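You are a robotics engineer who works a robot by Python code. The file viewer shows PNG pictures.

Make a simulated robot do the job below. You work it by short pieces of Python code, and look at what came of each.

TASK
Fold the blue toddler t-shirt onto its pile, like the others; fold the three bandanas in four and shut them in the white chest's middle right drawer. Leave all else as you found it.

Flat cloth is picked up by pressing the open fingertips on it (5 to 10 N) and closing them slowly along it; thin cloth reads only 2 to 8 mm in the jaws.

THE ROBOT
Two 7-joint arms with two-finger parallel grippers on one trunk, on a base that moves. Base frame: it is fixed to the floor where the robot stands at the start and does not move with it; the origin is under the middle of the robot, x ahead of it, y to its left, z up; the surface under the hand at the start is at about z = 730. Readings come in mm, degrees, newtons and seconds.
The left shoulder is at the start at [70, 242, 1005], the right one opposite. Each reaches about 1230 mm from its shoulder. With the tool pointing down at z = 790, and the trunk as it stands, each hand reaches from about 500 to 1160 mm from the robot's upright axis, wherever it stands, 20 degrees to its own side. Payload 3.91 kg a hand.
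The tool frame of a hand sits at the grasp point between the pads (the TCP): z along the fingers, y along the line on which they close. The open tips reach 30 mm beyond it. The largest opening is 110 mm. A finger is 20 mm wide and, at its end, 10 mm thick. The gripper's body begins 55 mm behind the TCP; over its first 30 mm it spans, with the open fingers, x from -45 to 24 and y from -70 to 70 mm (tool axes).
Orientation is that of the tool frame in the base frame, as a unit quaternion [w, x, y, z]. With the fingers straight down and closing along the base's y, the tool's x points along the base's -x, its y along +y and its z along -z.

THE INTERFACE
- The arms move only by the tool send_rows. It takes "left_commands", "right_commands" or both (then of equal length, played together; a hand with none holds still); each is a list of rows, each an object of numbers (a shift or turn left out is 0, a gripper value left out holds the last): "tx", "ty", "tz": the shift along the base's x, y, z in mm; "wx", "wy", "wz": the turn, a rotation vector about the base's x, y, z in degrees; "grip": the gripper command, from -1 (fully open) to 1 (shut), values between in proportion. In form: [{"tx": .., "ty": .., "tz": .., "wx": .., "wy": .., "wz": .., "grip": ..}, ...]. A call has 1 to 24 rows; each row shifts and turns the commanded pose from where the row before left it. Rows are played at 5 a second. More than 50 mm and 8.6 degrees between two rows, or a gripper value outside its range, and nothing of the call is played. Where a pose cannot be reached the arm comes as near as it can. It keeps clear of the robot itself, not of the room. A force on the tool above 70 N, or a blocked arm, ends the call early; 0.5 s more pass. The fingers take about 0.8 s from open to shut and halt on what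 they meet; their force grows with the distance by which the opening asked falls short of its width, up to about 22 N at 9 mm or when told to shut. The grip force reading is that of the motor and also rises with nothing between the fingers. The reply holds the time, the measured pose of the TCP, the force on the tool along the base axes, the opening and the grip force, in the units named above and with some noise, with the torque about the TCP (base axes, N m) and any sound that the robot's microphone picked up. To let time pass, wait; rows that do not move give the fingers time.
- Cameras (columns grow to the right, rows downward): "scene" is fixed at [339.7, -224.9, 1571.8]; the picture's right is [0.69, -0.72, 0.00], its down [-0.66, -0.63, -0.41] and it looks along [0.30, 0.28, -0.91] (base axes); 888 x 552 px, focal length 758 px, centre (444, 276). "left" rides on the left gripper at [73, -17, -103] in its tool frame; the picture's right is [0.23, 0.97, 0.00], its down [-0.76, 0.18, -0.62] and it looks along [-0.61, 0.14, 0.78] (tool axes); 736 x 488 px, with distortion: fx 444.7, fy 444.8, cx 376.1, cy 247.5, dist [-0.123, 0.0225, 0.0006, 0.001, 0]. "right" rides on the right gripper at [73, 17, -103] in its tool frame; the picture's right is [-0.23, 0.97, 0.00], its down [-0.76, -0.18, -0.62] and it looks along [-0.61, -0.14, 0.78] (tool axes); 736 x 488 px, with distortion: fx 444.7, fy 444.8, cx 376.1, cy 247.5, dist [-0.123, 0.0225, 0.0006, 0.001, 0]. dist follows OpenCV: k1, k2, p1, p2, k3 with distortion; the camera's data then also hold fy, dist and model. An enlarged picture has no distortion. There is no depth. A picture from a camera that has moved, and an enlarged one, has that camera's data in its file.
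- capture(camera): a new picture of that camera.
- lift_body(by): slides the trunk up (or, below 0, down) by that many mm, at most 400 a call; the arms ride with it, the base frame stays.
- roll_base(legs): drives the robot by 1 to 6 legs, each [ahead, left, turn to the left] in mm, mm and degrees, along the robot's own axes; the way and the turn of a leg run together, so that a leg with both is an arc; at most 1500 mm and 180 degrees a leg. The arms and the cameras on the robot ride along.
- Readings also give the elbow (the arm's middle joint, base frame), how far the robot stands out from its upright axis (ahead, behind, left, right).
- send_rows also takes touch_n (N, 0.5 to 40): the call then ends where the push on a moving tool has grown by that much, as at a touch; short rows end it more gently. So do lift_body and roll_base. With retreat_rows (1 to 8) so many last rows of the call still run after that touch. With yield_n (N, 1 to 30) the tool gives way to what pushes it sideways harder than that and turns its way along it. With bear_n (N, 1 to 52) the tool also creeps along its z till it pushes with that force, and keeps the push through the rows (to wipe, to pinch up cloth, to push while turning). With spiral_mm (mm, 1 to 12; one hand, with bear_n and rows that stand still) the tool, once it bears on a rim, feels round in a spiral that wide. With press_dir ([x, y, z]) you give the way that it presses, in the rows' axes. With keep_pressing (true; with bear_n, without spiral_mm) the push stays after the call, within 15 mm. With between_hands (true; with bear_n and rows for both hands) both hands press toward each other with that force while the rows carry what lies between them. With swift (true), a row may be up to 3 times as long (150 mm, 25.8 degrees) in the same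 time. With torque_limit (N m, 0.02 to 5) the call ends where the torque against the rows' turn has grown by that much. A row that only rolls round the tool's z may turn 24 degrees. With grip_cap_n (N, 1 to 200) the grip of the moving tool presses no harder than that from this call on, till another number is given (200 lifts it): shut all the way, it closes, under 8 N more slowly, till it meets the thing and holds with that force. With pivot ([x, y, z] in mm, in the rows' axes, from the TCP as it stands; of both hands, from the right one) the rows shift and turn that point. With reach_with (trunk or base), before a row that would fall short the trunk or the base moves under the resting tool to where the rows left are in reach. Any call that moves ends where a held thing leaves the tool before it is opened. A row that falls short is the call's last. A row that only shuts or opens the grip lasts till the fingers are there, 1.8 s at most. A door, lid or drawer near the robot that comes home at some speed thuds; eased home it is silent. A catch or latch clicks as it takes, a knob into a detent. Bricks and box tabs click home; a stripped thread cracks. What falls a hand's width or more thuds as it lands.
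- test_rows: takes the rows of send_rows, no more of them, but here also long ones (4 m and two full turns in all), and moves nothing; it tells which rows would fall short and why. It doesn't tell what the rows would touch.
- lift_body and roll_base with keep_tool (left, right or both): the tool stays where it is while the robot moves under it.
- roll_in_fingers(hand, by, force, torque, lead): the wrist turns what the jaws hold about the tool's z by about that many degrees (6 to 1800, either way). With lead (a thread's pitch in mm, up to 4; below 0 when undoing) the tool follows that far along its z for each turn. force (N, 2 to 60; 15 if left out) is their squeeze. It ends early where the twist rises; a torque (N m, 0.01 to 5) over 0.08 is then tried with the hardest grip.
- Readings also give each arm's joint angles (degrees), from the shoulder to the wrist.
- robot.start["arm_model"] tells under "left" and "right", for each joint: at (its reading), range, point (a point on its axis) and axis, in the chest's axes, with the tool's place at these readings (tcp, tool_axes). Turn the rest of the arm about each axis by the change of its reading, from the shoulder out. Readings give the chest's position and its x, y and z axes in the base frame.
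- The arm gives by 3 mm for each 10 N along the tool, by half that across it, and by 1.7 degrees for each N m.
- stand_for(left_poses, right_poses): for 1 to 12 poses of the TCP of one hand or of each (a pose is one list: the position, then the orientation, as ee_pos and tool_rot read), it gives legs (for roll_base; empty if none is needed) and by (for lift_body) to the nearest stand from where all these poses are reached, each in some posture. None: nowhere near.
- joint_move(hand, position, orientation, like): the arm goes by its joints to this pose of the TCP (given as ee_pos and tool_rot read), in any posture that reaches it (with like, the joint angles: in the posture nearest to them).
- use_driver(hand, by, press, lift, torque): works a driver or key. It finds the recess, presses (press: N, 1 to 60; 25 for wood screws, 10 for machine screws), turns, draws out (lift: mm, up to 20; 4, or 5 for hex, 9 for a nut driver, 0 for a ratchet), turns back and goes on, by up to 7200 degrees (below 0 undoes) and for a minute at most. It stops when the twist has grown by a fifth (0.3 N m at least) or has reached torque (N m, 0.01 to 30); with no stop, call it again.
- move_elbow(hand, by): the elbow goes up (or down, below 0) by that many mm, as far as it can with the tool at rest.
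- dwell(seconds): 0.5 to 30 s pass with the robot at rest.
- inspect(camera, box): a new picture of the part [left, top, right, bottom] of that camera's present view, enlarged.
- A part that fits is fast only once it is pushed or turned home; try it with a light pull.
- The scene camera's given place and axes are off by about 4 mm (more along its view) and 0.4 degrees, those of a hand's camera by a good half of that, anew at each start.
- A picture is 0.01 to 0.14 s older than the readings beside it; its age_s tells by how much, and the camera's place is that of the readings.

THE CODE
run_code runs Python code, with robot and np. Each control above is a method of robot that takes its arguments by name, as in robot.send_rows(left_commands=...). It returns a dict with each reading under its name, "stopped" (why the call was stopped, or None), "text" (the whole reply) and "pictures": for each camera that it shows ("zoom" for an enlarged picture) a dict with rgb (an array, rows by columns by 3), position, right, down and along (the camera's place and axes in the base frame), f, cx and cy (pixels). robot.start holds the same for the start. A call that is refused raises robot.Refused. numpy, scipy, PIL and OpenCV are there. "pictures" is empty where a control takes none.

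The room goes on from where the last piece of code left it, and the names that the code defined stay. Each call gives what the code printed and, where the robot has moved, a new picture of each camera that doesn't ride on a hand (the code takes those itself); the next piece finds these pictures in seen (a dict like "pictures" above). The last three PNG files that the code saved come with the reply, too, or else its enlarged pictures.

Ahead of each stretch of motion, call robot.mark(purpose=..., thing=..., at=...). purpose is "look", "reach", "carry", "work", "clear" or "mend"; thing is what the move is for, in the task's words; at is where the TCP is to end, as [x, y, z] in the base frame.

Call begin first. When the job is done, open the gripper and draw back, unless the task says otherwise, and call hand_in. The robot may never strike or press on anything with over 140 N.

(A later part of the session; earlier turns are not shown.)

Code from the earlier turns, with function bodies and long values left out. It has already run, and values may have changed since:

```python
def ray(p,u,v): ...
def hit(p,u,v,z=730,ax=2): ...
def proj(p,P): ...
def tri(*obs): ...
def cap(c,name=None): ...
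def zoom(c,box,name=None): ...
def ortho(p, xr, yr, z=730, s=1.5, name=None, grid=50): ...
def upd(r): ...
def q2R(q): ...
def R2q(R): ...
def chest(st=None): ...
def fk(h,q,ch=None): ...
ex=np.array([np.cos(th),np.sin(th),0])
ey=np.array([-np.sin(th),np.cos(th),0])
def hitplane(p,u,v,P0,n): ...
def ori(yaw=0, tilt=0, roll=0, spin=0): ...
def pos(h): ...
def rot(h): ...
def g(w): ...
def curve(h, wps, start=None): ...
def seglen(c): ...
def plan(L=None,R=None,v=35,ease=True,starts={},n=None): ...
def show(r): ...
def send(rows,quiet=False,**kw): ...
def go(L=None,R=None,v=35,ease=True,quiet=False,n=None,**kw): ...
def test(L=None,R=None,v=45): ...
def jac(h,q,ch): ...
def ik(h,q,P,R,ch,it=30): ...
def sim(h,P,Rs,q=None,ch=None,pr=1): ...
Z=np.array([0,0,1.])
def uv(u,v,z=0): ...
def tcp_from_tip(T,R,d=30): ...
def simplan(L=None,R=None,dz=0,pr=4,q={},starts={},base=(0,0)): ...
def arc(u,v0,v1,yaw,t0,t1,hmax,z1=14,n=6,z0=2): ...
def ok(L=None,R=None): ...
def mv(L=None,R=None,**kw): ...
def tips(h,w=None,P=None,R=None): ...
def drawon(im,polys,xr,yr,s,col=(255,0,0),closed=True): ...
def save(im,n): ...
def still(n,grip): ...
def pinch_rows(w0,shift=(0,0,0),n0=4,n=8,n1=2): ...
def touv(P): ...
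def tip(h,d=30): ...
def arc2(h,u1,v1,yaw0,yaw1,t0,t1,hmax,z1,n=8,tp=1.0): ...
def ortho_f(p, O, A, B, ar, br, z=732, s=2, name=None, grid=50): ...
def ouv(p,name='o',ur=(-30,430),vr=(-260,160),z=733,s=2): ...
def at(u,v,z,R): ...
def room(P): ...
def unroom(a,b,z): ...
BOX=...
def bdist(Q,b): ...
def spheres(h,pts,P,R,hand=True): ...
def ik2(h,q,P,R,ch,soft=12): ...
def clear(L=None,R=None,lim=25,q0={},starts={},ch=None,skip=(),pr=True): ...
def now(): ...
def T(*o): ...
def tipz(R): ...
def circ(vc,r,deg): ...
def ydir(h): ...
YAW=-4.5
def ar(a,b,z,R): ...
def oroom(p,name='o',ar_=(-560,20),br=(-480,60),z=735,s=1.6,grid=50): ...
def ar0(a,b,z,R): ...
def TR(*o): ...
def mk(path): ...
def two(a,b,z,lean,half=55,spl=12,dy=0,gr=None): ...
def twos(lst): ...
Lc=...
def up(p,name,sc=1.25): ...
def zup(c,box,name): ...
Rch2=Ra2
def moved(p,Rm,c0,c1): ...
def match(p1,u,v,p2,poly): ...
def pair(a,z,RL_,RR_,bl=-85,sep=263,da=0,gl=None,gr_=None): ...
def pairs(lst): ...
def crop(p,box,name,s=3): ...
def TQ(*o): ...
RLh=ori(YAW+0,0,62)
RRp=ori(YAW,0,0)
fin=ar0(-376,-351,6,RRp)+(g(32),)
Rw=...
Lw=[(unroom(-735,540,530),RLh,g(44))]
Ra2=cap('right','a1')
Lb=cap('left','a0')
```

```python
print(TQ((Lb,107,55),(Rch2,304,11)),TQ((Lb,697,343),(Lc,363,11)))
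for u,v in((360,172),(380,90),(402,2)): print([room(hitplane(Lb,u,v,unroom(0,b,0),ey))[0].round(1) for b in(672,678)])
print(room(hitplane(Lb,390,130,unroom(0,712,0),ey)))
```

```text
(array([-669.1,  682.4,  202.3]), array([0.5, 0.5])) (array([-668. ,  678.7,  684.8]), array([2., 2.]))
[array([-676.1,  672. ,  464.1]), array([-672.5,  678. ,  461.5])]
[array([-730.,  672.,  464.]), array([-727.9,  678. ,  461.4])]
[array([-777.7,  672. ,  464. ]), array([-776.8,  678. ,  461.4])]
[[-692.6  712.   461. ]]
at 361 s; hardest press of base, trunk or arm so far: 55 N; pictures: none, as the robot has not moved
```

```python
RLh=ori(YAW,0,72);Hb=unroom(-749,678,461.5)
Lw=[(Hb-RLh[:,2]*60,RLh,g(34)),(Hb-RLh[:,2]*12,RLh,g(32))]
RRs=ori(YAW,14,0)
Rw=[ar(-374,-230,45,RRs)+(g(70),),ar(-368,-205,8,RRs)+(g(70),)]
c_=clear(Lw,Rw,skip=('table','chest'));print(c_)
robot.mark(purpose='reach',thing='middle right drawer',at=[float(x) for x in Lw[-1][0]])
mv(Lw,Rw,v=22)
Lb=cap('left','a0');Ra2=cap('right','a1');oroom(Ra2,'a2',(-460,-260),(-300,-60),z=733,s=2.5,grid=20)
```

```text
left N 6 err 0.0 q [  29   60 -109   57   13  -68   76] elb [  26.  574. 1010.] {}
right N 6 err 0.0 q [ 38  16 -63 100  29 -96  64] elb [ 159. -495.  880.] {}
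 arm-arm 325 at 0
85
t 363.4 stopped: None
  left [165.4, 820.6, 465.7] F [-0.1, -0.4, 0.0] w 32.2 gf 0.0 elb [28.5, 563.9, 1008.8] q [29, 60, -110, 56, 14, -67, 77]
  right [470.9, -76.2, 768.4] F [-0.4, -0.1, 0.0] w 69.3 gf 0.1 elb [163.0, -500.2, 876.9] q [39, 16, -63, 99, 29, -96, 64]
  chest [-218.2, -105.1, 1279.1] base [-227.3, -114.3, -4.4]
at 363 s; hardest press of base, trunk or arm so far: 55 N; pictures: scene, a0.png, a1.png, a2.png
```

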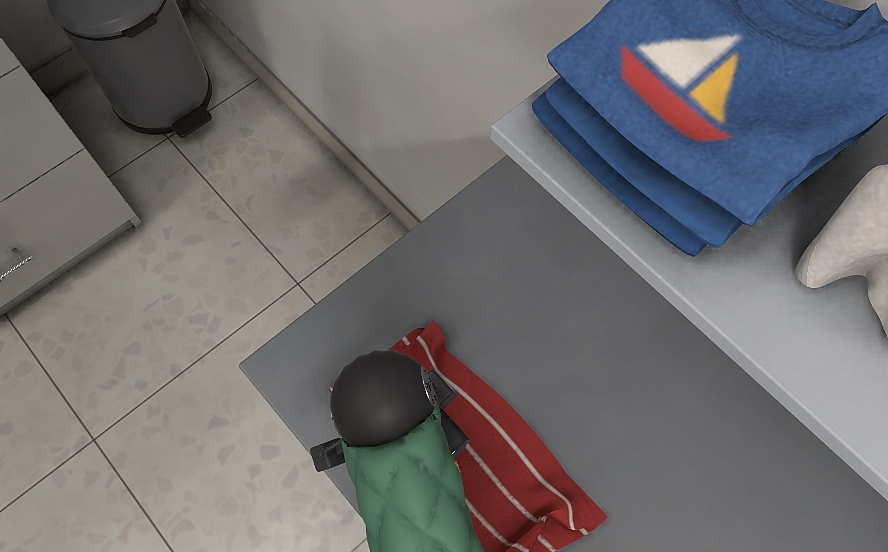

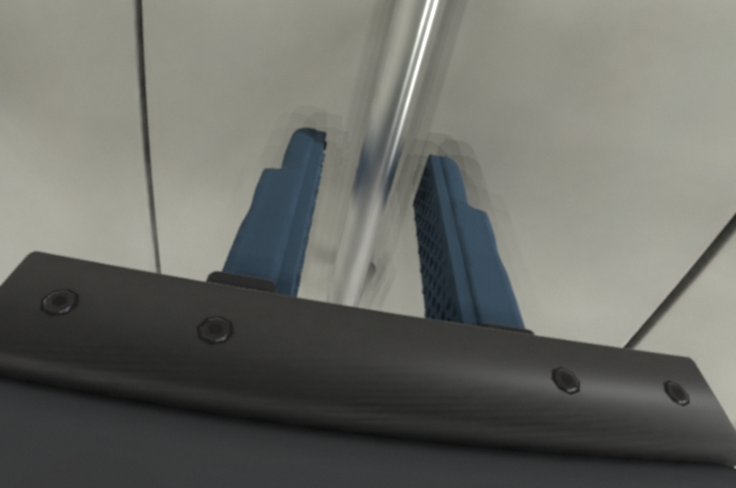

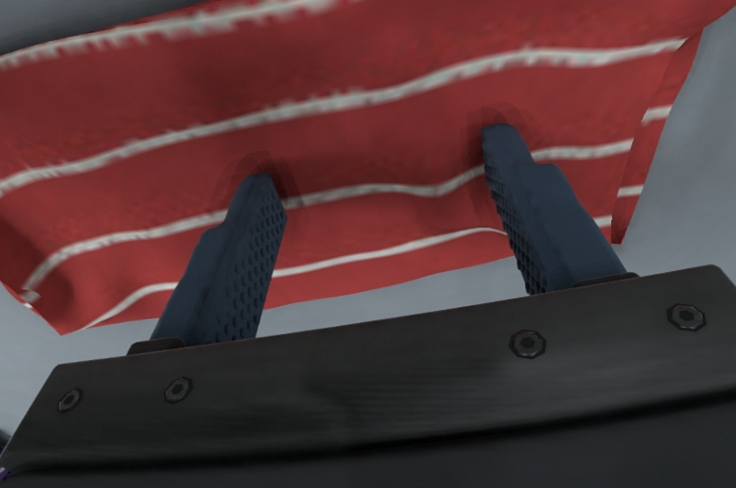

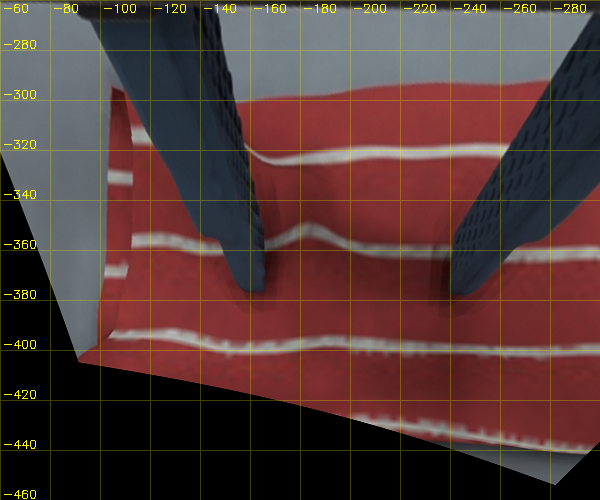

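```python
robot.mark(purpose='work',thing='middle right drawer',at=[float(x) for x in pos('left')-ey*300])
send({'left_commands':[dict(grip=1.0)]})
def line(d,n,**kw):
    d=np.array(d,float)/n;return [dict(tx=float(d[0]),ty=float(d[1]),tz=float(d[2]),**kw) for _ in range(n)]
H0=pos('left')
r=send({'left_commands':line(-ey*30,4,grip=1.0)},touch_n=28)
if not r['stopped']:
    r=send({'left_commands':line(-ey*220,9,grip=1.0)},yield_n=6)
print(room(pos('left')),room(H0))
Lb=cap('left','a0')
```

```text
t 364.2 stopped: None
  left [165.4, 820.3, 465.6] F [0.4, -1.0, 1.7] w 11.6 gf 22.1 elb [30.6, 564.4, 1008.0] q [29, 60, -110, 56, 14, -68, 77]
  right [471.2, -76.3, 768.6] F [0.0, 0.2, -0.3] w 69.3 gf 0.1 elb [163.0, -500.2, 876.9] q [39, 16, -63, 99, 29, -96, 64]
  chest [-218.1, -105.1, 1279.2] base [-227.3, -114.3, -4.4]
t 365.8 stopped: None
  left [164.2, 792.6, 464.3] F [-2.4, 0.8, 0.0] w 11.6 gf 22.2 elb [27.8, 564.0, 1012.5] q [29, 60, -110, 60, 13, -71, 77]
  right [471.0, -76.4, 768.7] F [0.3, -0.4, -0.1] w 69.3 gf 0.0 elb [163.0, -500.2, 876.9] q [39, 16, -63, 99, 29, -96, 64]
  chest [-218.3, -104.9, 1279.2] base [-227.3, -114.3, -4.4]
t 368.1 stopped: None
  left [146.7, 570.8, 464.0] F [-2.9, 1.7, -1.1] w 11.6 gf 22.2 elb [31.6, 554.7, 993.2] q [28, 57, -104, 80, 12, -95, 79]
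  right [471.1, -76.6, 768.7] F [0.3, 0.3, 0.1] w 69.3 gf 0.0 elb [163.0, -500.2, 876.9] q [39, 16, -63, 99, 29, -96, 64]
  chest [-219.2, -106.5, 1279.2] base [-227.3, -114.3, -4.4]
[[-748.2  415.4  464. ]] [[-749.1  665.6  465.6]]
at 368 s; hardest press of base, trunk or arm so far: 55 N; pictures: scene, a0.png
```

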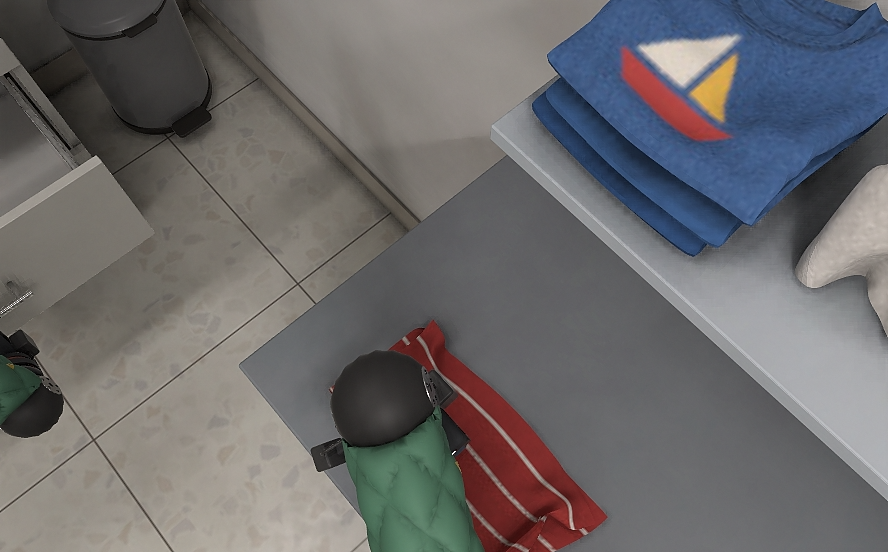

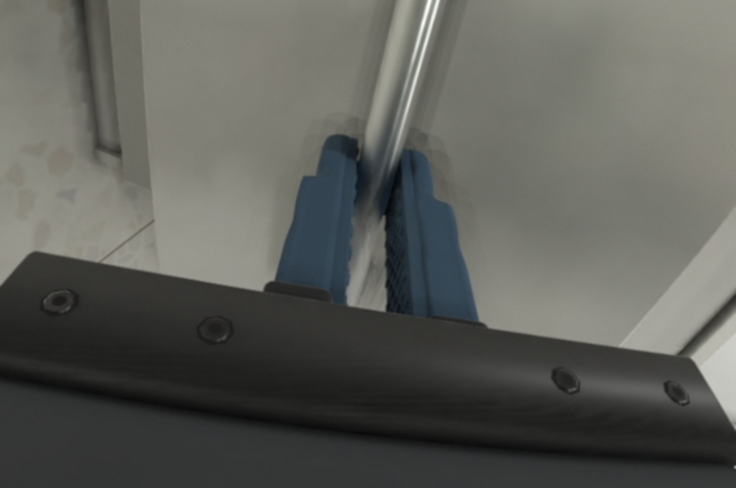

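```python
r=send({'left_commands':line(-ey*80,6,grip=1.0)},touch_n=10)
print(room(pos('left')));DO=float(room(H0)[0][1]-room(pos('left'))[0][1]);print(DO)
Zs=zoom('scene',[0,20,220,340],'a0')
```

```text
t 371.6 stopped: None
  left [141.1, 496.2, 465.1] F [-2.7, 4.5, -0.1] w 11.7 gf 22.1 elb [41.7, 528.3, 969.2] q [27, 54, -104, 84, 12, -102, 80]
  right [471.4, -76.3, 768.5] F [1.0, -0.4, -0.9] w 69.3 gf 0.1 elb [161.4, -497.7, 877.6] q [39, 16, -63, 99, 29, -96, 64]
  chest [-218.9, -106.6, 1279.0] base [-227.3, -114.3, -4.4]
[[-747.9  340.6  465.1]]
325.00746388909334
at 372 s; hardest press of base, trunk or arm so far: 55 N; pictures: scene, a0.png
```

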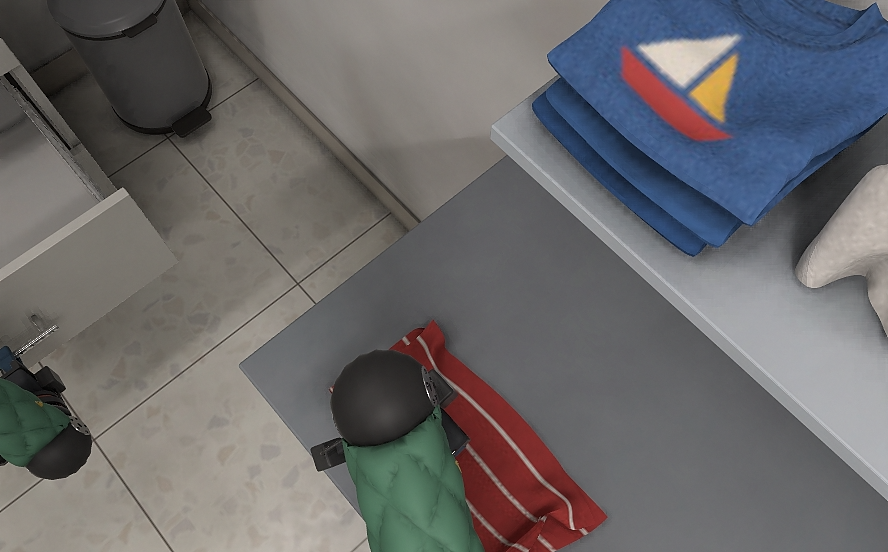

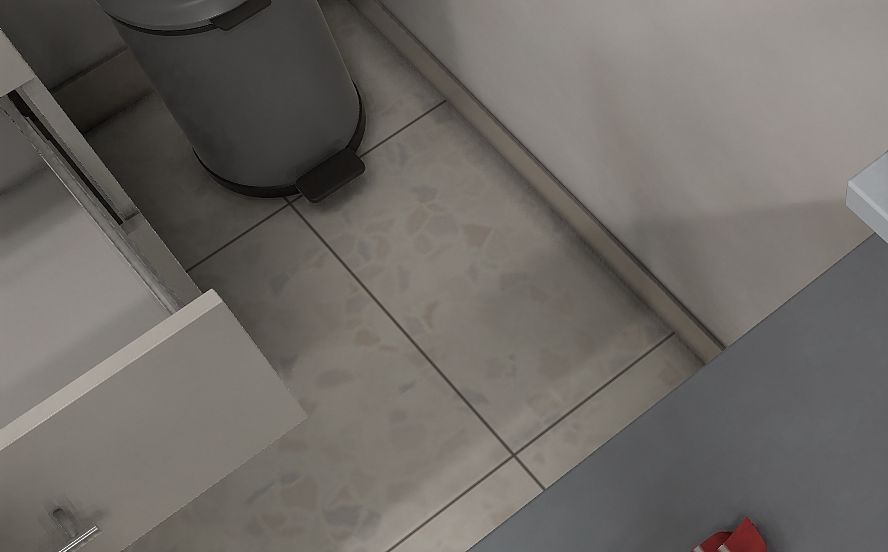

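```python
BOX['drawer']=([-1042,345,340],[-456,715,588])
robot.mark(purpose='work',thing='red bandana',at=[float(x) for x in pos('right')+ey*133])
rows=[dict(tz=-1.5,grip=g(70))]*3+still(2,g(70))+line(ey*8,1,grip=g(70))+line(ey*117,7,grip=g(70))+line(ey*8,1,grip=g(70))
print(ok(None,[(pos('right')+ey*133,rot('right'))]))
r=send({'right_commands':rows},bear_n=2.5,press_dir=[0,0,-1])
Ra2=cap('right','a1');oroom(Ra2,'a2',(-460,-260),(-200,60),z=733,s=2.5,grid=20)
```

```text
True
t 374.9 stopped: None
  left [141.2, 496.0, 465.2] F [-1.3, 3.4, 0.4] w 11.7 gf 22.0 elb [41.7, 528.3, 969.2] q [27, 54, -104, 85, 12, -102, 80]
  right [479.8, 56.2, 762.5] F [-0.9, -0.2, 1.6] w 68.9 gf 0.0 elb [190.1, -376.7, 877.6] q [40, 3, -65, 88, 25, -96, 66]
  chest [-218.5, -105.5, 1279.7] base [-227.3, -114.3, -4.4]
at 375 s; hardest press of base, trunk or arm so far: 55 N; pictures: scene, a1.png, a2.png
```

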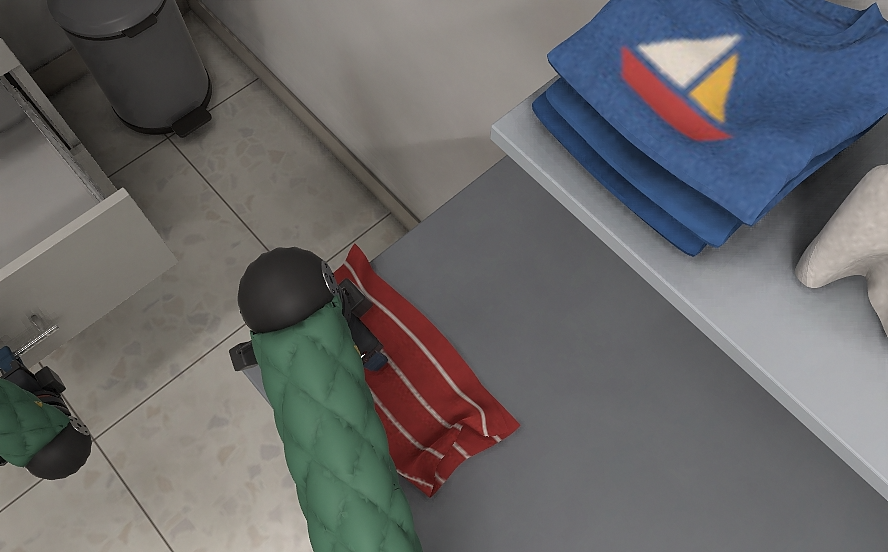

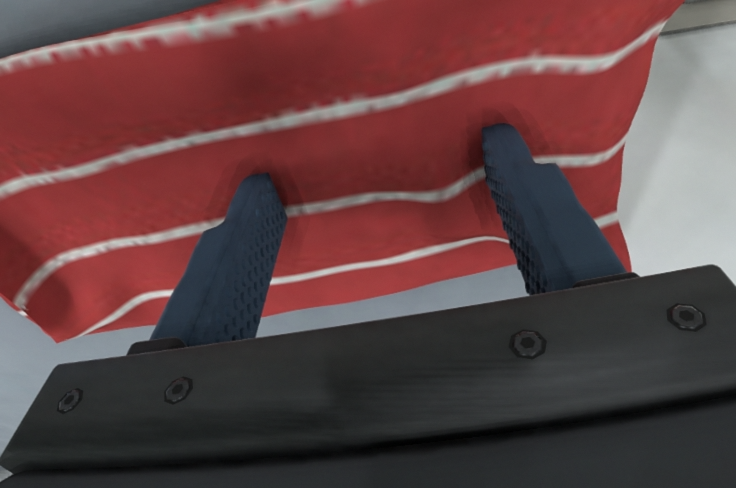

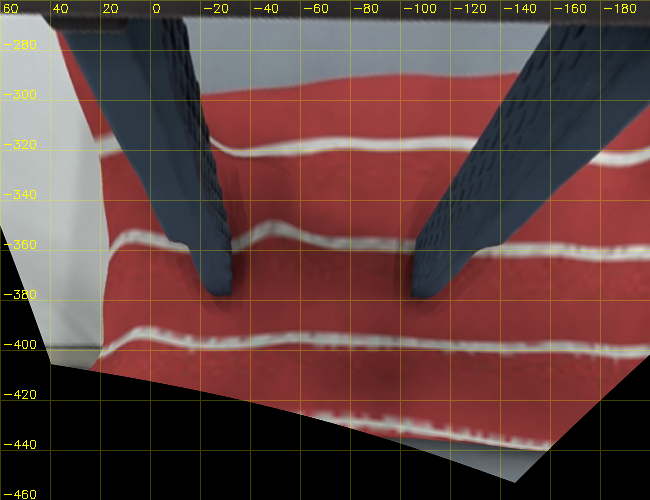

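```python
BOX['heaps']=([-325,-815,730],[0,-640,830])
RLe=ori(YAW,0,-58)
P0=pos('left')
Lw=[(P0-RLh[:,2]*8,RLh,g(34)),(P0-RLh[:,2]*60+Z*15,RLh,g(44)),(unroom(-580,190,720),ori(YAW,0,10),g(58)),ar0(-368,50,12,RLe)+(g(58),)]
Rw=[(pos('right')+Z*15,rot('right')),(pos('right')+Z*70-ey*30,rot('right')),(unroom(-410,-400,890),ori(YAW,14),g(60)),(unroom(-410,-700,910),ori(YAW,14),g(60))]
c_=clear(Lw,Rw,skip=('table',));print(c_)
c2=clear(Lw[1:],Rw[1:],starts={'left':Lw[0],'right':Rw[0]});print(c2)
```

```text
left N 26 err 0.1 q [ 54  62 -87  88 143 -52 -13] elb [ 126.  575. 1112.] {'drawer': (36, 'body', 0)}
right N 26 err 0.1 q [ 34  68 -46 119  60 -80  45] elb [ -64. -853. 1113.] {}
 arm-arm 325 at 22
36
left N 25 err 0.1 q [ 54  62 -87  88 143 -52 -13] elb [ 127.  575. 1112.] {'drawer': (43, 'body', 0)}
right N 25 err 0.0 q [ 34  68 -46 119  60 -80  45] elb [ -64. -853. 1113.] {}
 arm-arm 325 at 21
43
at 375 s; hardest press of base, trunk or arm so far: 55 N; pictures: none, as the robot has not moved
```

```python
robot.mark(purpose='clear',thing='middle right drawer',at=[float(x) for x in Lw[1][0]])
go([(P0,RLh,g(34))],[(pos('right')+Z*12,rot('right'))],n=3,quiet=True)
robot.mark(purpose='reach',thing='red bandana',at=[float(x) for x in Lw[-1][0]])
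mv(Lw[1:],Rw[1:],v=40)
Lb=cap('left','a0');Rk=cap('right','a1');S=robot.capture(camera='scene')['pictures']['scene'];oroom(S,'a2',(-500,-230),(-300,100),z=735,s=2.2,grid=20)
```

```text
t 381.9 stopped: None
  left [500.8, 202.7, 756.7] F [-0.8, 0.0, -0.1] w 58.1 gf 0.1 elb [94.0, 565.8, 1066.8] q [41, 61, -68, 87, 134, -57, -8]
  right [398.1, -566.4, 912.1] F [-0.7, 0.7, -0.6] w 60.0 gf 0.1 elb [-68.9, -840.4, 1055.4] q [25, 63, -34, 120, 57, -86, 42]
  chest [-217.7, -111.0, 1279.0] base [-227.3, -114.3, -4.4]
at 382 s; hardest press of base, trunk or arm so far: 55 N; pictures: scene, a0.png, a1.png, a2.png
```

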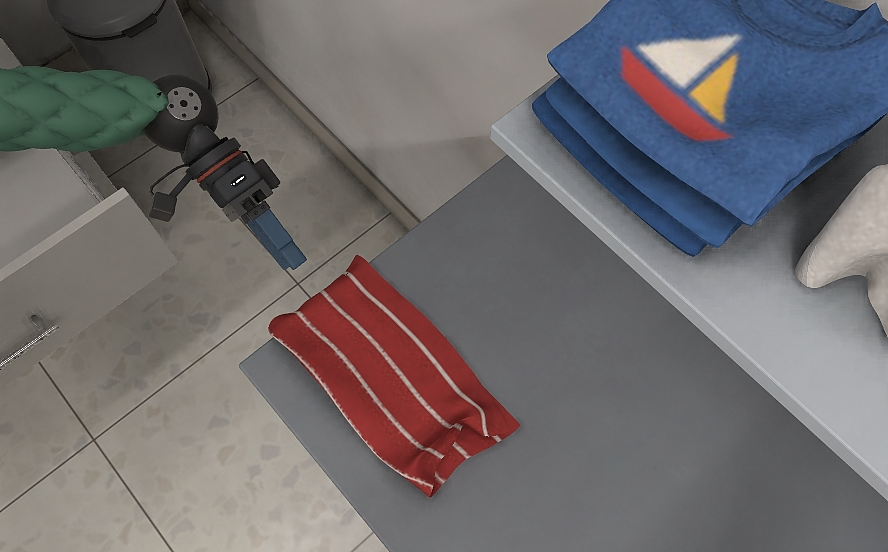

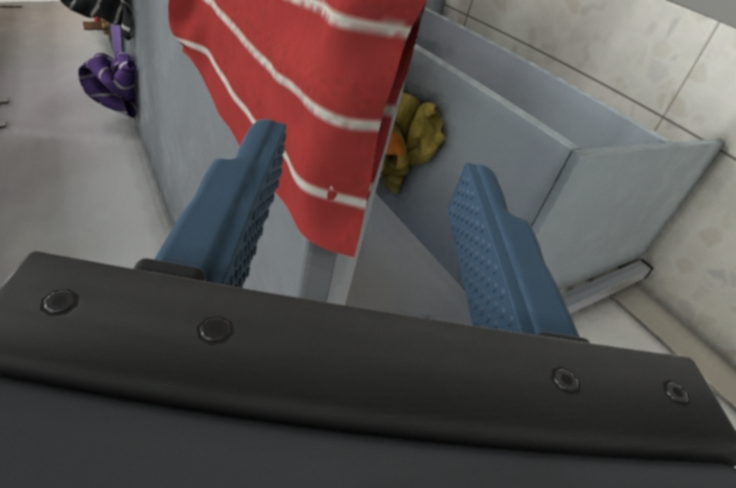

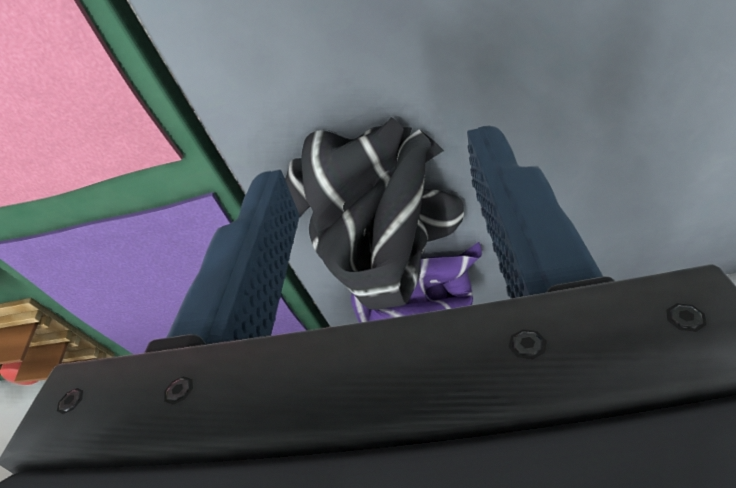

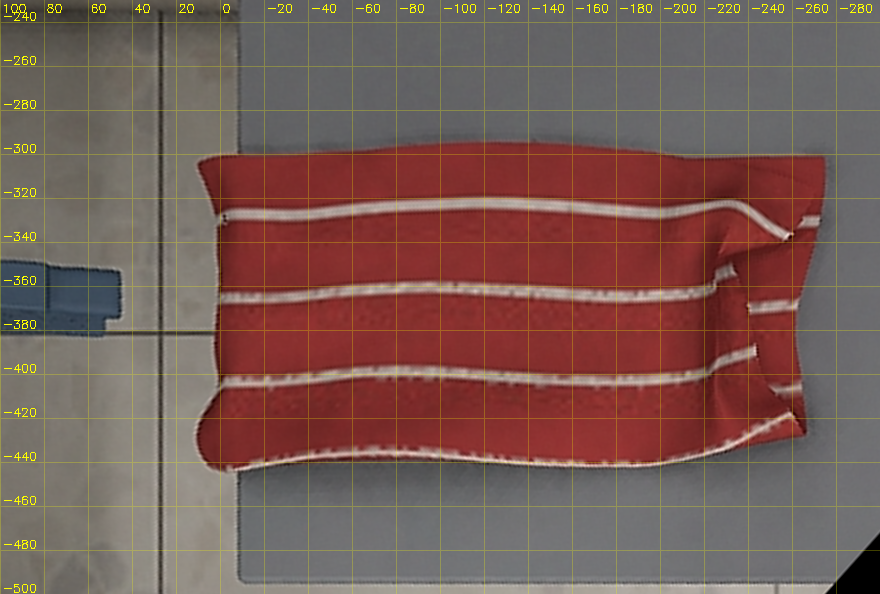

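```python
Za=zoom('left',[320,0,460,270],'a0');Zs=zoom('scene',[255,240,385,350],'a1')
```

```text
at 382 s; hardest press of base, trunk or arm so far: 55 N; pictures: a0.png, a1.png
```

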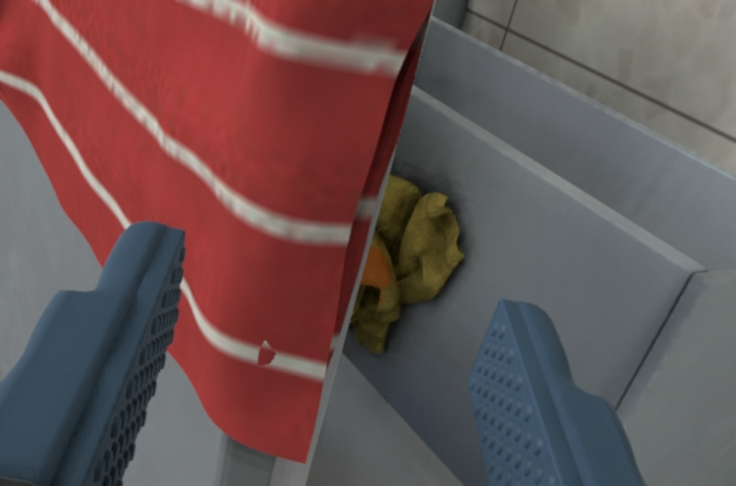

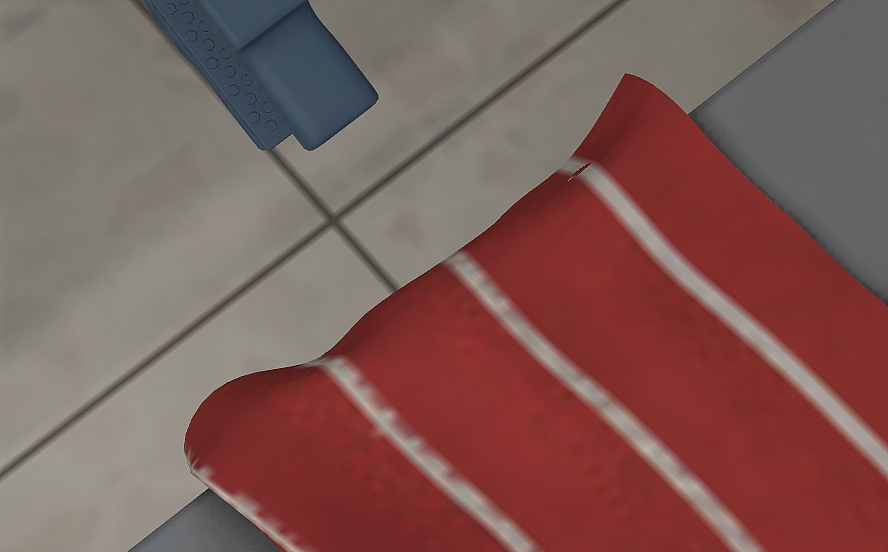

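```python
for nm,u,v,a in(('top mid',350,235,-364),('top mid2',290,230,-364),('top mid3',240,207,-364),('bot mid',376,205,-370),('top far',325,372,-327),('top near',403,62,-403)):
    print(nm,[ (room(hitplane(Za,u,v,unroom(a+d,0,0),ex))[0]-[0,0,730]).round(1) for d in(-3,0,3)])
print(TQ((Za,305,462),(Zs,626,73)))
# table edge lines
for z in(730,720,710,700,690):
    print(z,[np.round(proj(Za,unroom(a,-8,z))).tolist() for a in(-290,-270)])
```

```text
top mid [array([-367. ,   17.4,  -12.2]), array([-364. ,   11.7,  -16.6]), array([-361. ,    5.9,  -21. ])]
top mid2 [array([-367. ,   13.9,    2.5]), array([-364. ,    8. ,   -1.4]), array([-361. ,    2.2,   -5.2])]
top mid3 [array([-367. ,    1.7,    9.4]), array([-364. ,   -4.7,    5.9]), array([-361. ,  -11.1,    2.3])]
bot mid [array([-373. ,   14.3,  -20. ]), array([-370. ,    7.9,  -25.2]), array([-367. ,    1.6,  -30.4])]
top far [array([-330. ,   21.4,  -12. ]), array([-327. ,   17.8,  -14.9]), array([-324. ,   14.1,  -17.9])]
top near [array([-406. ,   17.7,  -14.3]), array([-403. ,    5.5,  -24.1]), array([-400. ,   -6.8,  -33.8])]
(array([-298.3,   19.8,  715.5]), array([1.6, 1.6]))
730 [[[218.0, 429.0]], [[210.0, 476.0]]]
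720 [[[247.0, 423.0]], [[238.0, 470.0]]]
710 [[[274.0, 418.0]], [[264.0, 465.0]]]
700 [[[301.0, 414.0]], [[290.0, 459.0]]]
690 [[[326.0, 409.0]], [[314.0, 454.0]]]
at 382 s; hardest press of base, trunk or arm so far: 55 N; pictures: none, as the robot has not moved
```

```python
RLe=ori(YAW,0,-70);A_=-369
Lw=[ar0(A_,20,-4,RLe)+(g(66),),ar0(A_,-13,-6,RLe)+(g(66),)]
robot.mark(purpose='reach',thing='red bandana',at=[float(x) for x in Lw[-1][0]])
print(clear(Lw,None,skip=('table',)))
mv(Lw,None,v=18)
print(room(tip('left')))
Lb=cap('left','a0')
```

```text
left N 4 err 0.0 q [ 36  55 -65  85 143 -57 -15] elb [ 103.  536. 1016.] {}
 arm-arm 325 at 0
209
t 384.4 stopped: None
  left [491.8, 140.5, 735.4] F [0.4, 1.2, -0.3] w 66.3 gf 0.0 elb [98.3, 535.7, 1019.3] q [36, 55, -65, 85, 142, -57, -15]
  right [397.7, -566.5, 911.6] F [-0.1, -0.5, 0.7] w 60.0 gf 0.1 elb [-71.0, -838.9, 1054.5] q [25, 63, -34, 120, 57, -86, 42]
  chest [-217.7, -113.0, 1279.9] base [-227.3, -114.3, -4.4]
[[-370.5  -14.7  725. ]]
at 384 s; hardest press of base, trunk or arm so far: 55 N; pictures: scene, a0.png
```

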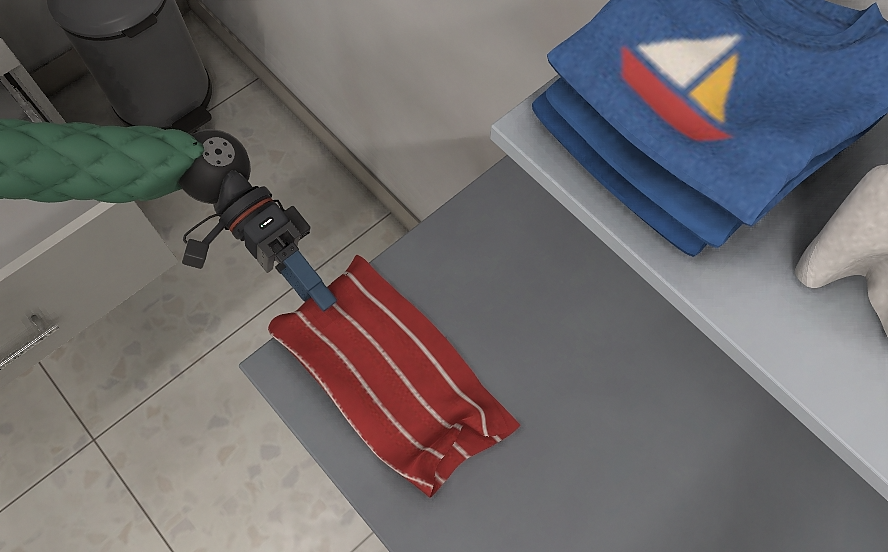

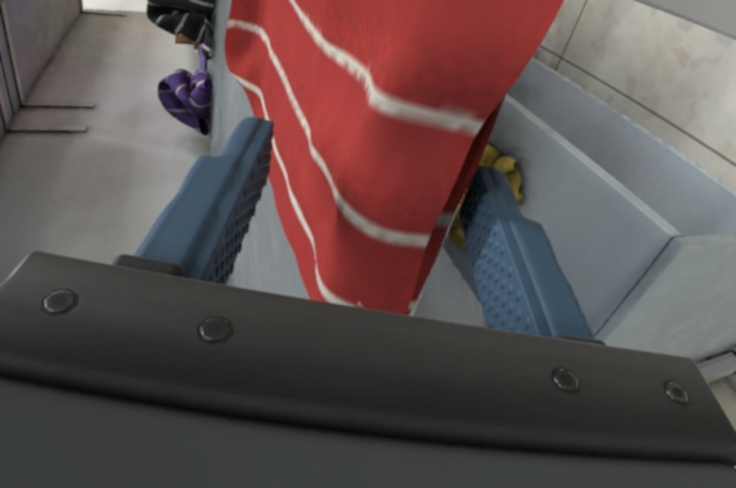

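```python
RLe=ori(YAW,0,-78)
def lowtip(a,b,z,w,R):
    y=R[:,1]*np.sign(R[2,1]);T_=unroom(a,b,730+z)+y*w/2
    return (tcp_from_tip(T_,R),R,g(w))
Lw=[lowtip(A_,-2,-24,60,ori(YAW,0,-74)),lowtip(A_,7,-8,50,RLe),lowtip(A_,5,3,40,RLe),lowtip(A_,-2,6,30,RLe)]
robot.mark(purpose='reach',thing='red bandana',at=[float(x) for x in Lw[-1][0]])
mv(Lw,None,v=9)
Lb=cap('left','a0')
```

```text
t 386.4 stopped: None
  left [496.5, 153.5, 756.6] F [-0.4, 0.9, -0.7] w 29.8 gf 0.0 elb [78.6, 524.3, 994.3] q [30, 54, -55, 83, 146, -64, -18]
  right [397.8, -566.3, 911.7] F [0.3, -1.0, -0.6] w 60.0 gf 0.0 elb [-69.7, -837.3, 1052.7] q [25, 63, -34, 120, 57, -86, 42]
  chest [-217.8, -113.0, 1279.8] base [-227.3, -114.3, -4.4]
at 387 s; hardest press of base, trunk or arm so far: 55 N; pictures: scene, a0.png
```

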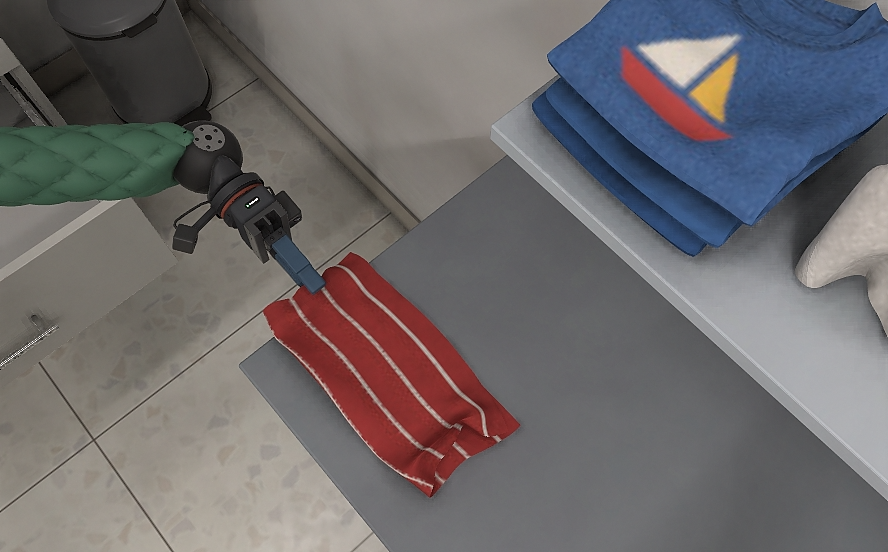

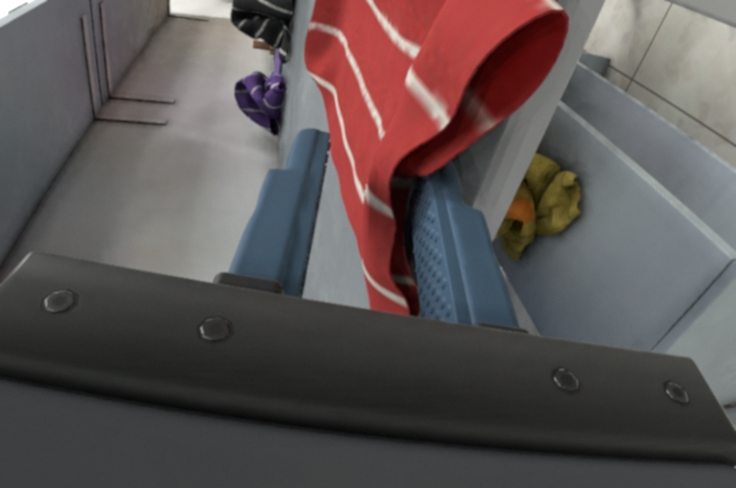

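```python
Za=zoom('left',[290,100,510,320],'a0');Zs=zoom('scene',[255,240,385,350],'a1')
```

```text
at 387 s; hardest press of base, trunk or arm so far: 55 N; pictures: a0.png, a1.png
```

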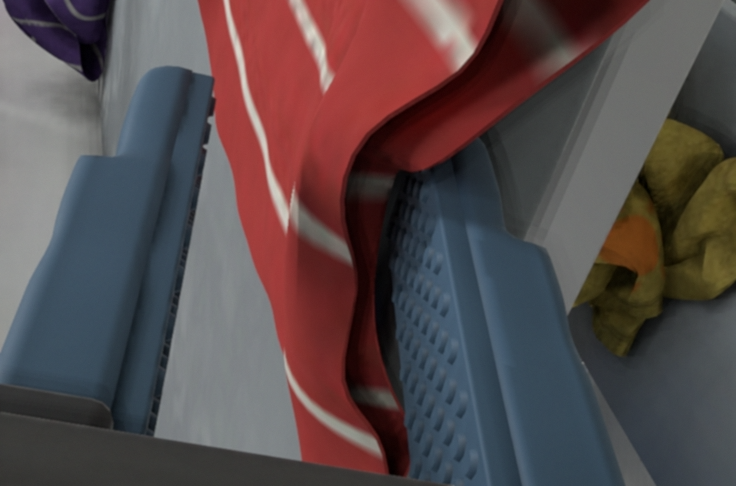

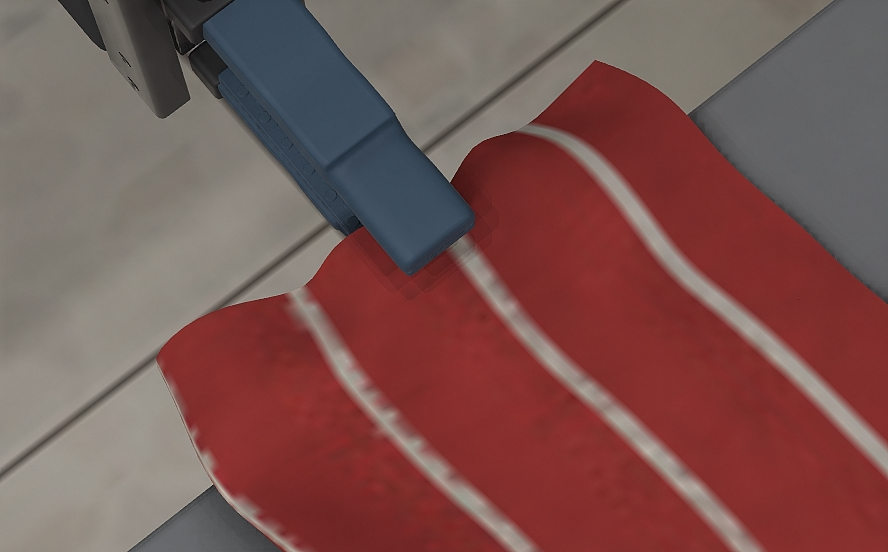

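```python
Lw=[lowtip(A_,-2,6,16,RLe),lowtip(A_,-2,6,4,RLe),lowtip(A_,-2,6,0,RLe)]
robot.mark(purpose='reach',thing='red bandana',at=[float(x) for x in Lw[-1][0]])
rows=plan(Lw,None,n=5,ease=False);rows['left_commands']+=[dict(tz=.05,grip=1.0)]*2
send(rows)
Za=zoom('left',[290,100,510,320],'a0');Zs=zoom('scene',[255,240,385,350],'a1')
```

```text
t 388.0 stopped: None
  left [492.3, 150.2, 746.9] F [-3.6, -2.5, 14.5] w 2.5 gf 21.2 elb [80.4, 522.6, 985.4] q [30, 53, -55, 82, 146, -65, -18]
  right [397.1, -565.9, 911.2] F [1.1, -0.1, -0.5] w 60.0 gf 0.1 elb [-67.1, -838.8, 1053.7] q [25, 63, -34, 120, 57, -86, 42]
  chest [-220.0, -113.4, 1280.0] base [-227.3, -114.3, -4.4]
at 388 s; hardest press of base, trunk or arm so far: 55 N; pictures: scene, a0.png, a1.png
```

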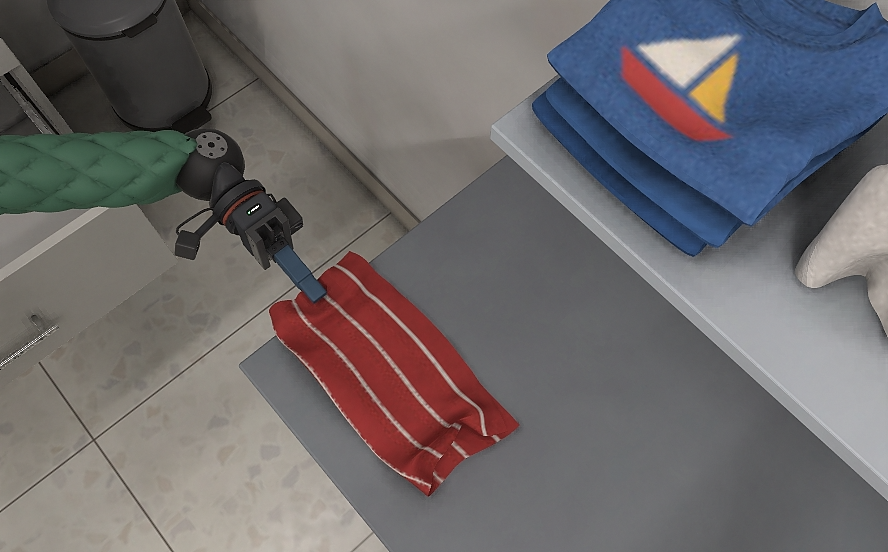

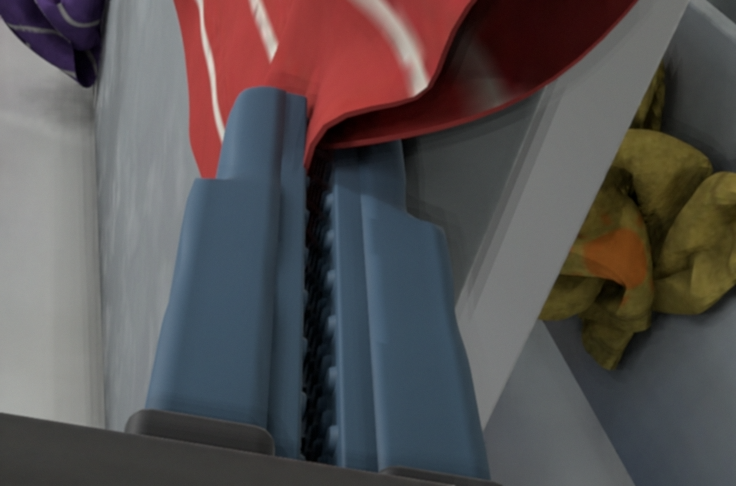

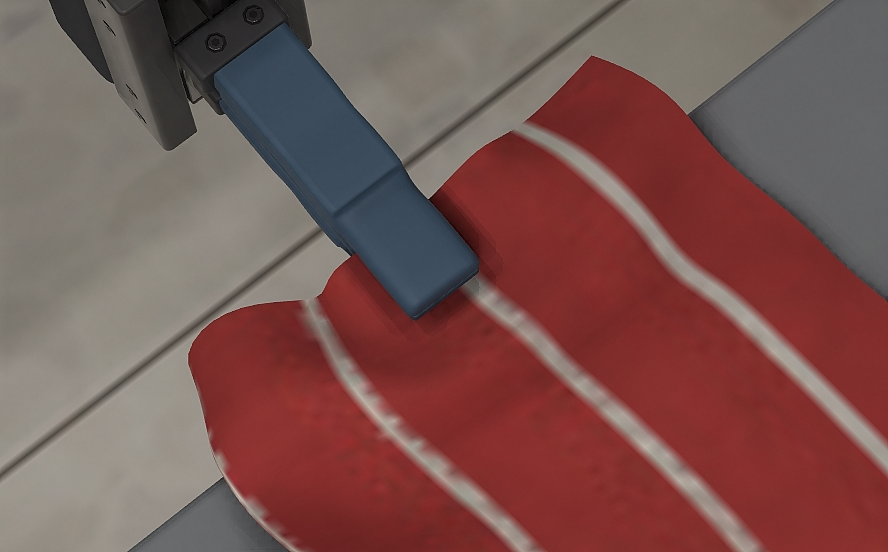

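```python
Lw=[ar0(A_,-8,45,ori(YAW,0,-62)),ar0(A_,-45,95,ori(YAW,3,-35)),ar0(A_,-120,112,ori(YAW,6,-5)),ar0(A_,-195,76,ori(YAW,8,18)),ar0(A_,-238,26,ori(YAW,8,30))]
c_=clear(Lw,None,skip=('table',));print(c_)
robot.mark(purpose='work',thing='red bandana',at=[float(x) for x in Lw[-1][0]])
if c_>15:
    mv(Lw,None,v=30)
    Lb=cap('left','a0');S=robot.capture(camera='scene')['pictures']['scene'];oroom(S,'a2',(-500,-230),(-330,20),z=738,s=2.4,grid=20)
```

```text
left N 20 err 0.1 q [  70   22 -101   97   55 -103   78] elb [ 351.  256. 1095.] {}
 arm-arm 232 at 20
95
t 393.1 stopped: None
  left [470.0, -121.5, 780.1] F [0.8, -0.1, 0.8] w 2.5 gf 21.1 elb [340.3, 265.0, 1077.9] q [68, 23, -99, 98, 52, -105, 78]
  right [397.3, -565.6, 911.4] F [0.7, -0.4, 0.3] w 60.0 gf 0.0 elb [-71.7, -841.3, 1055.7] q [25, 63, -34, 120, 57, -86, 42]
  chest [-215.7, -116.5, 1279.3] base [-227.3, -114.3, -4.4]
at 394 s; hardest press of base, trunk or arm so far: 55 N; pictures: scene, a0.png, a2.png
```

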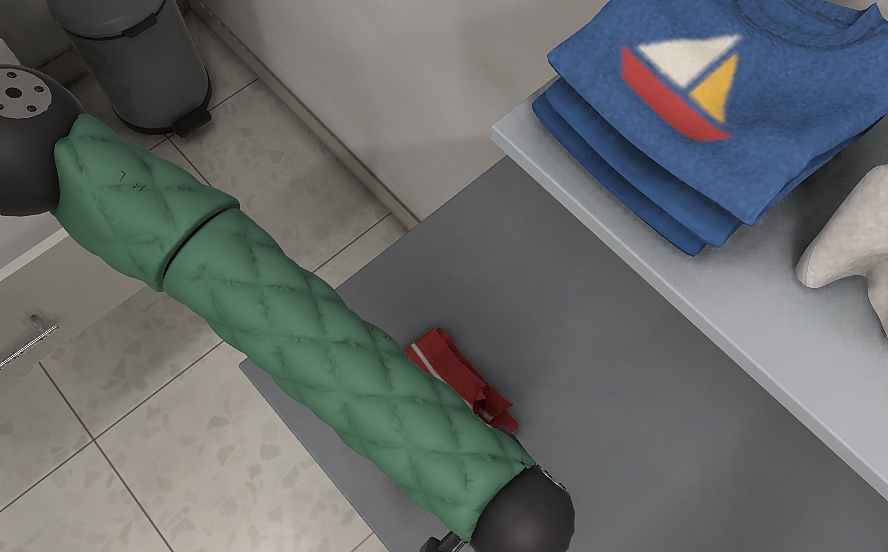

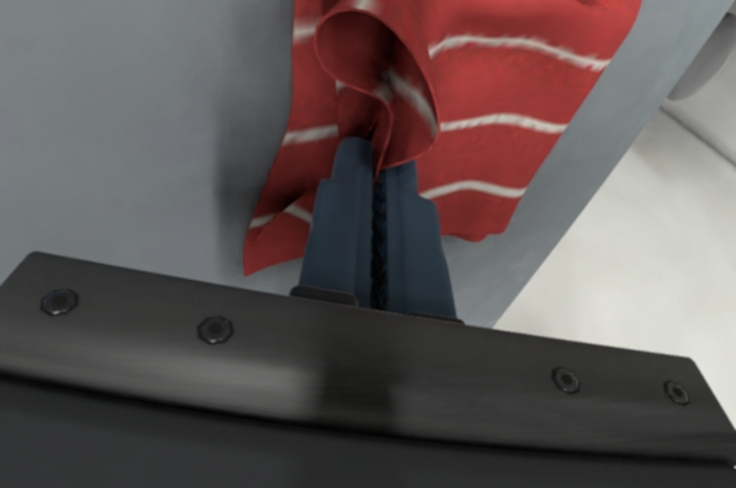

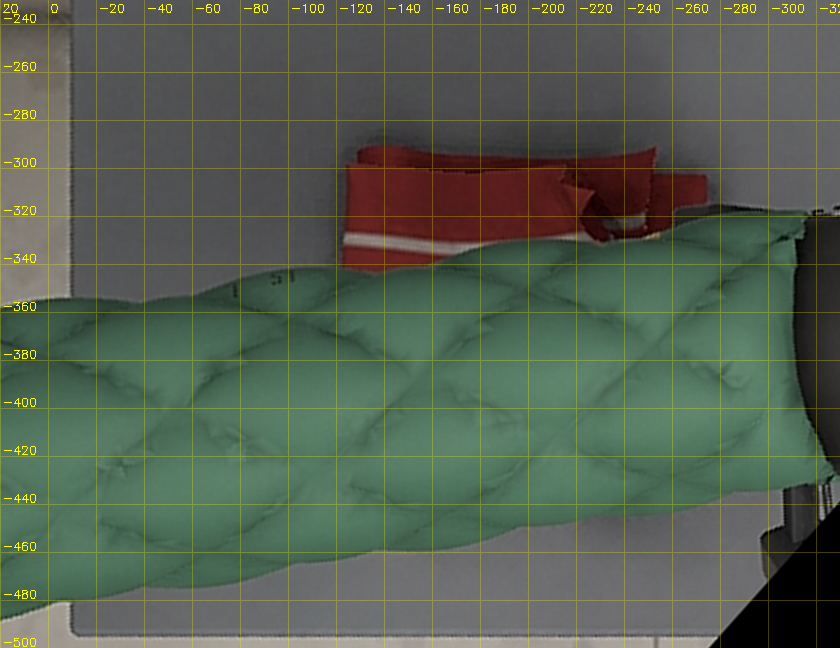

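```python
R_=ori(YAW,8,32)
robot.mark(purpose='work',thing='red bandana',at=[float(x) for x in ar0(A_,-256,16,R_)[0]])
go([ar0(A_-2,-256,17,R_)],None,v=10,quiet=True)
Lw=[ar0(A_-2,-258,20,R_)+(g(20),),ar0(A_-2,-290,24,R_)+(g(22),),ar0(A_-2,-300,60,ori(YAW,8,20))+(g(30),),ar0(A_-20,-240,110,ori(YAW,8,-10))+(g(60),)]
print(clear(Lw,None,skip=('table',)))
robot.mark(purpose='clear',thing='red bandana',at=[float(x) for x in Lw[-1][0]])
go(Lw[:1],None,n=3,quiet=True);go(Lw[1:2],None,v=11,quiet=True);mv(Lw[2:],None,v=30)
Lb=cap('left','a0');oroom(Lb,'a2',(-500,-230),(-330,-50),z=740,s=2.6,grid=20)
```

```text
left N 10 err 0.1 q [ 68  40 -89 114  64 -73  77] elb [ 293.  410. 1119.] {}
 arm-arm 175 at 2
114
t 400.4 stopped: None
  left [450.0, -105.5, 871.2] F [-0.7, 0.1, -0.3] w 60.4 gf 0.2 elb [286.9, 411.1, 1105.8] q [66, 40, -87, 114, 63, -75, 76]
  right [397.3, -566.0, 911.3] F [-0.8, 0.4, 0.7] w 60.0 gf 0.0 elb [-69.0, -842.0, 1054.6] q [25, 63, -34, 120, 57, -86, 42]
  chest [-218.1, -114.1, 1278.9] base [-227.3, -114.3, -4.4]
at 400 s; hardest press of base, trunk or arm so far: 55 N; pictures: scene, a0.png, a2.png
```

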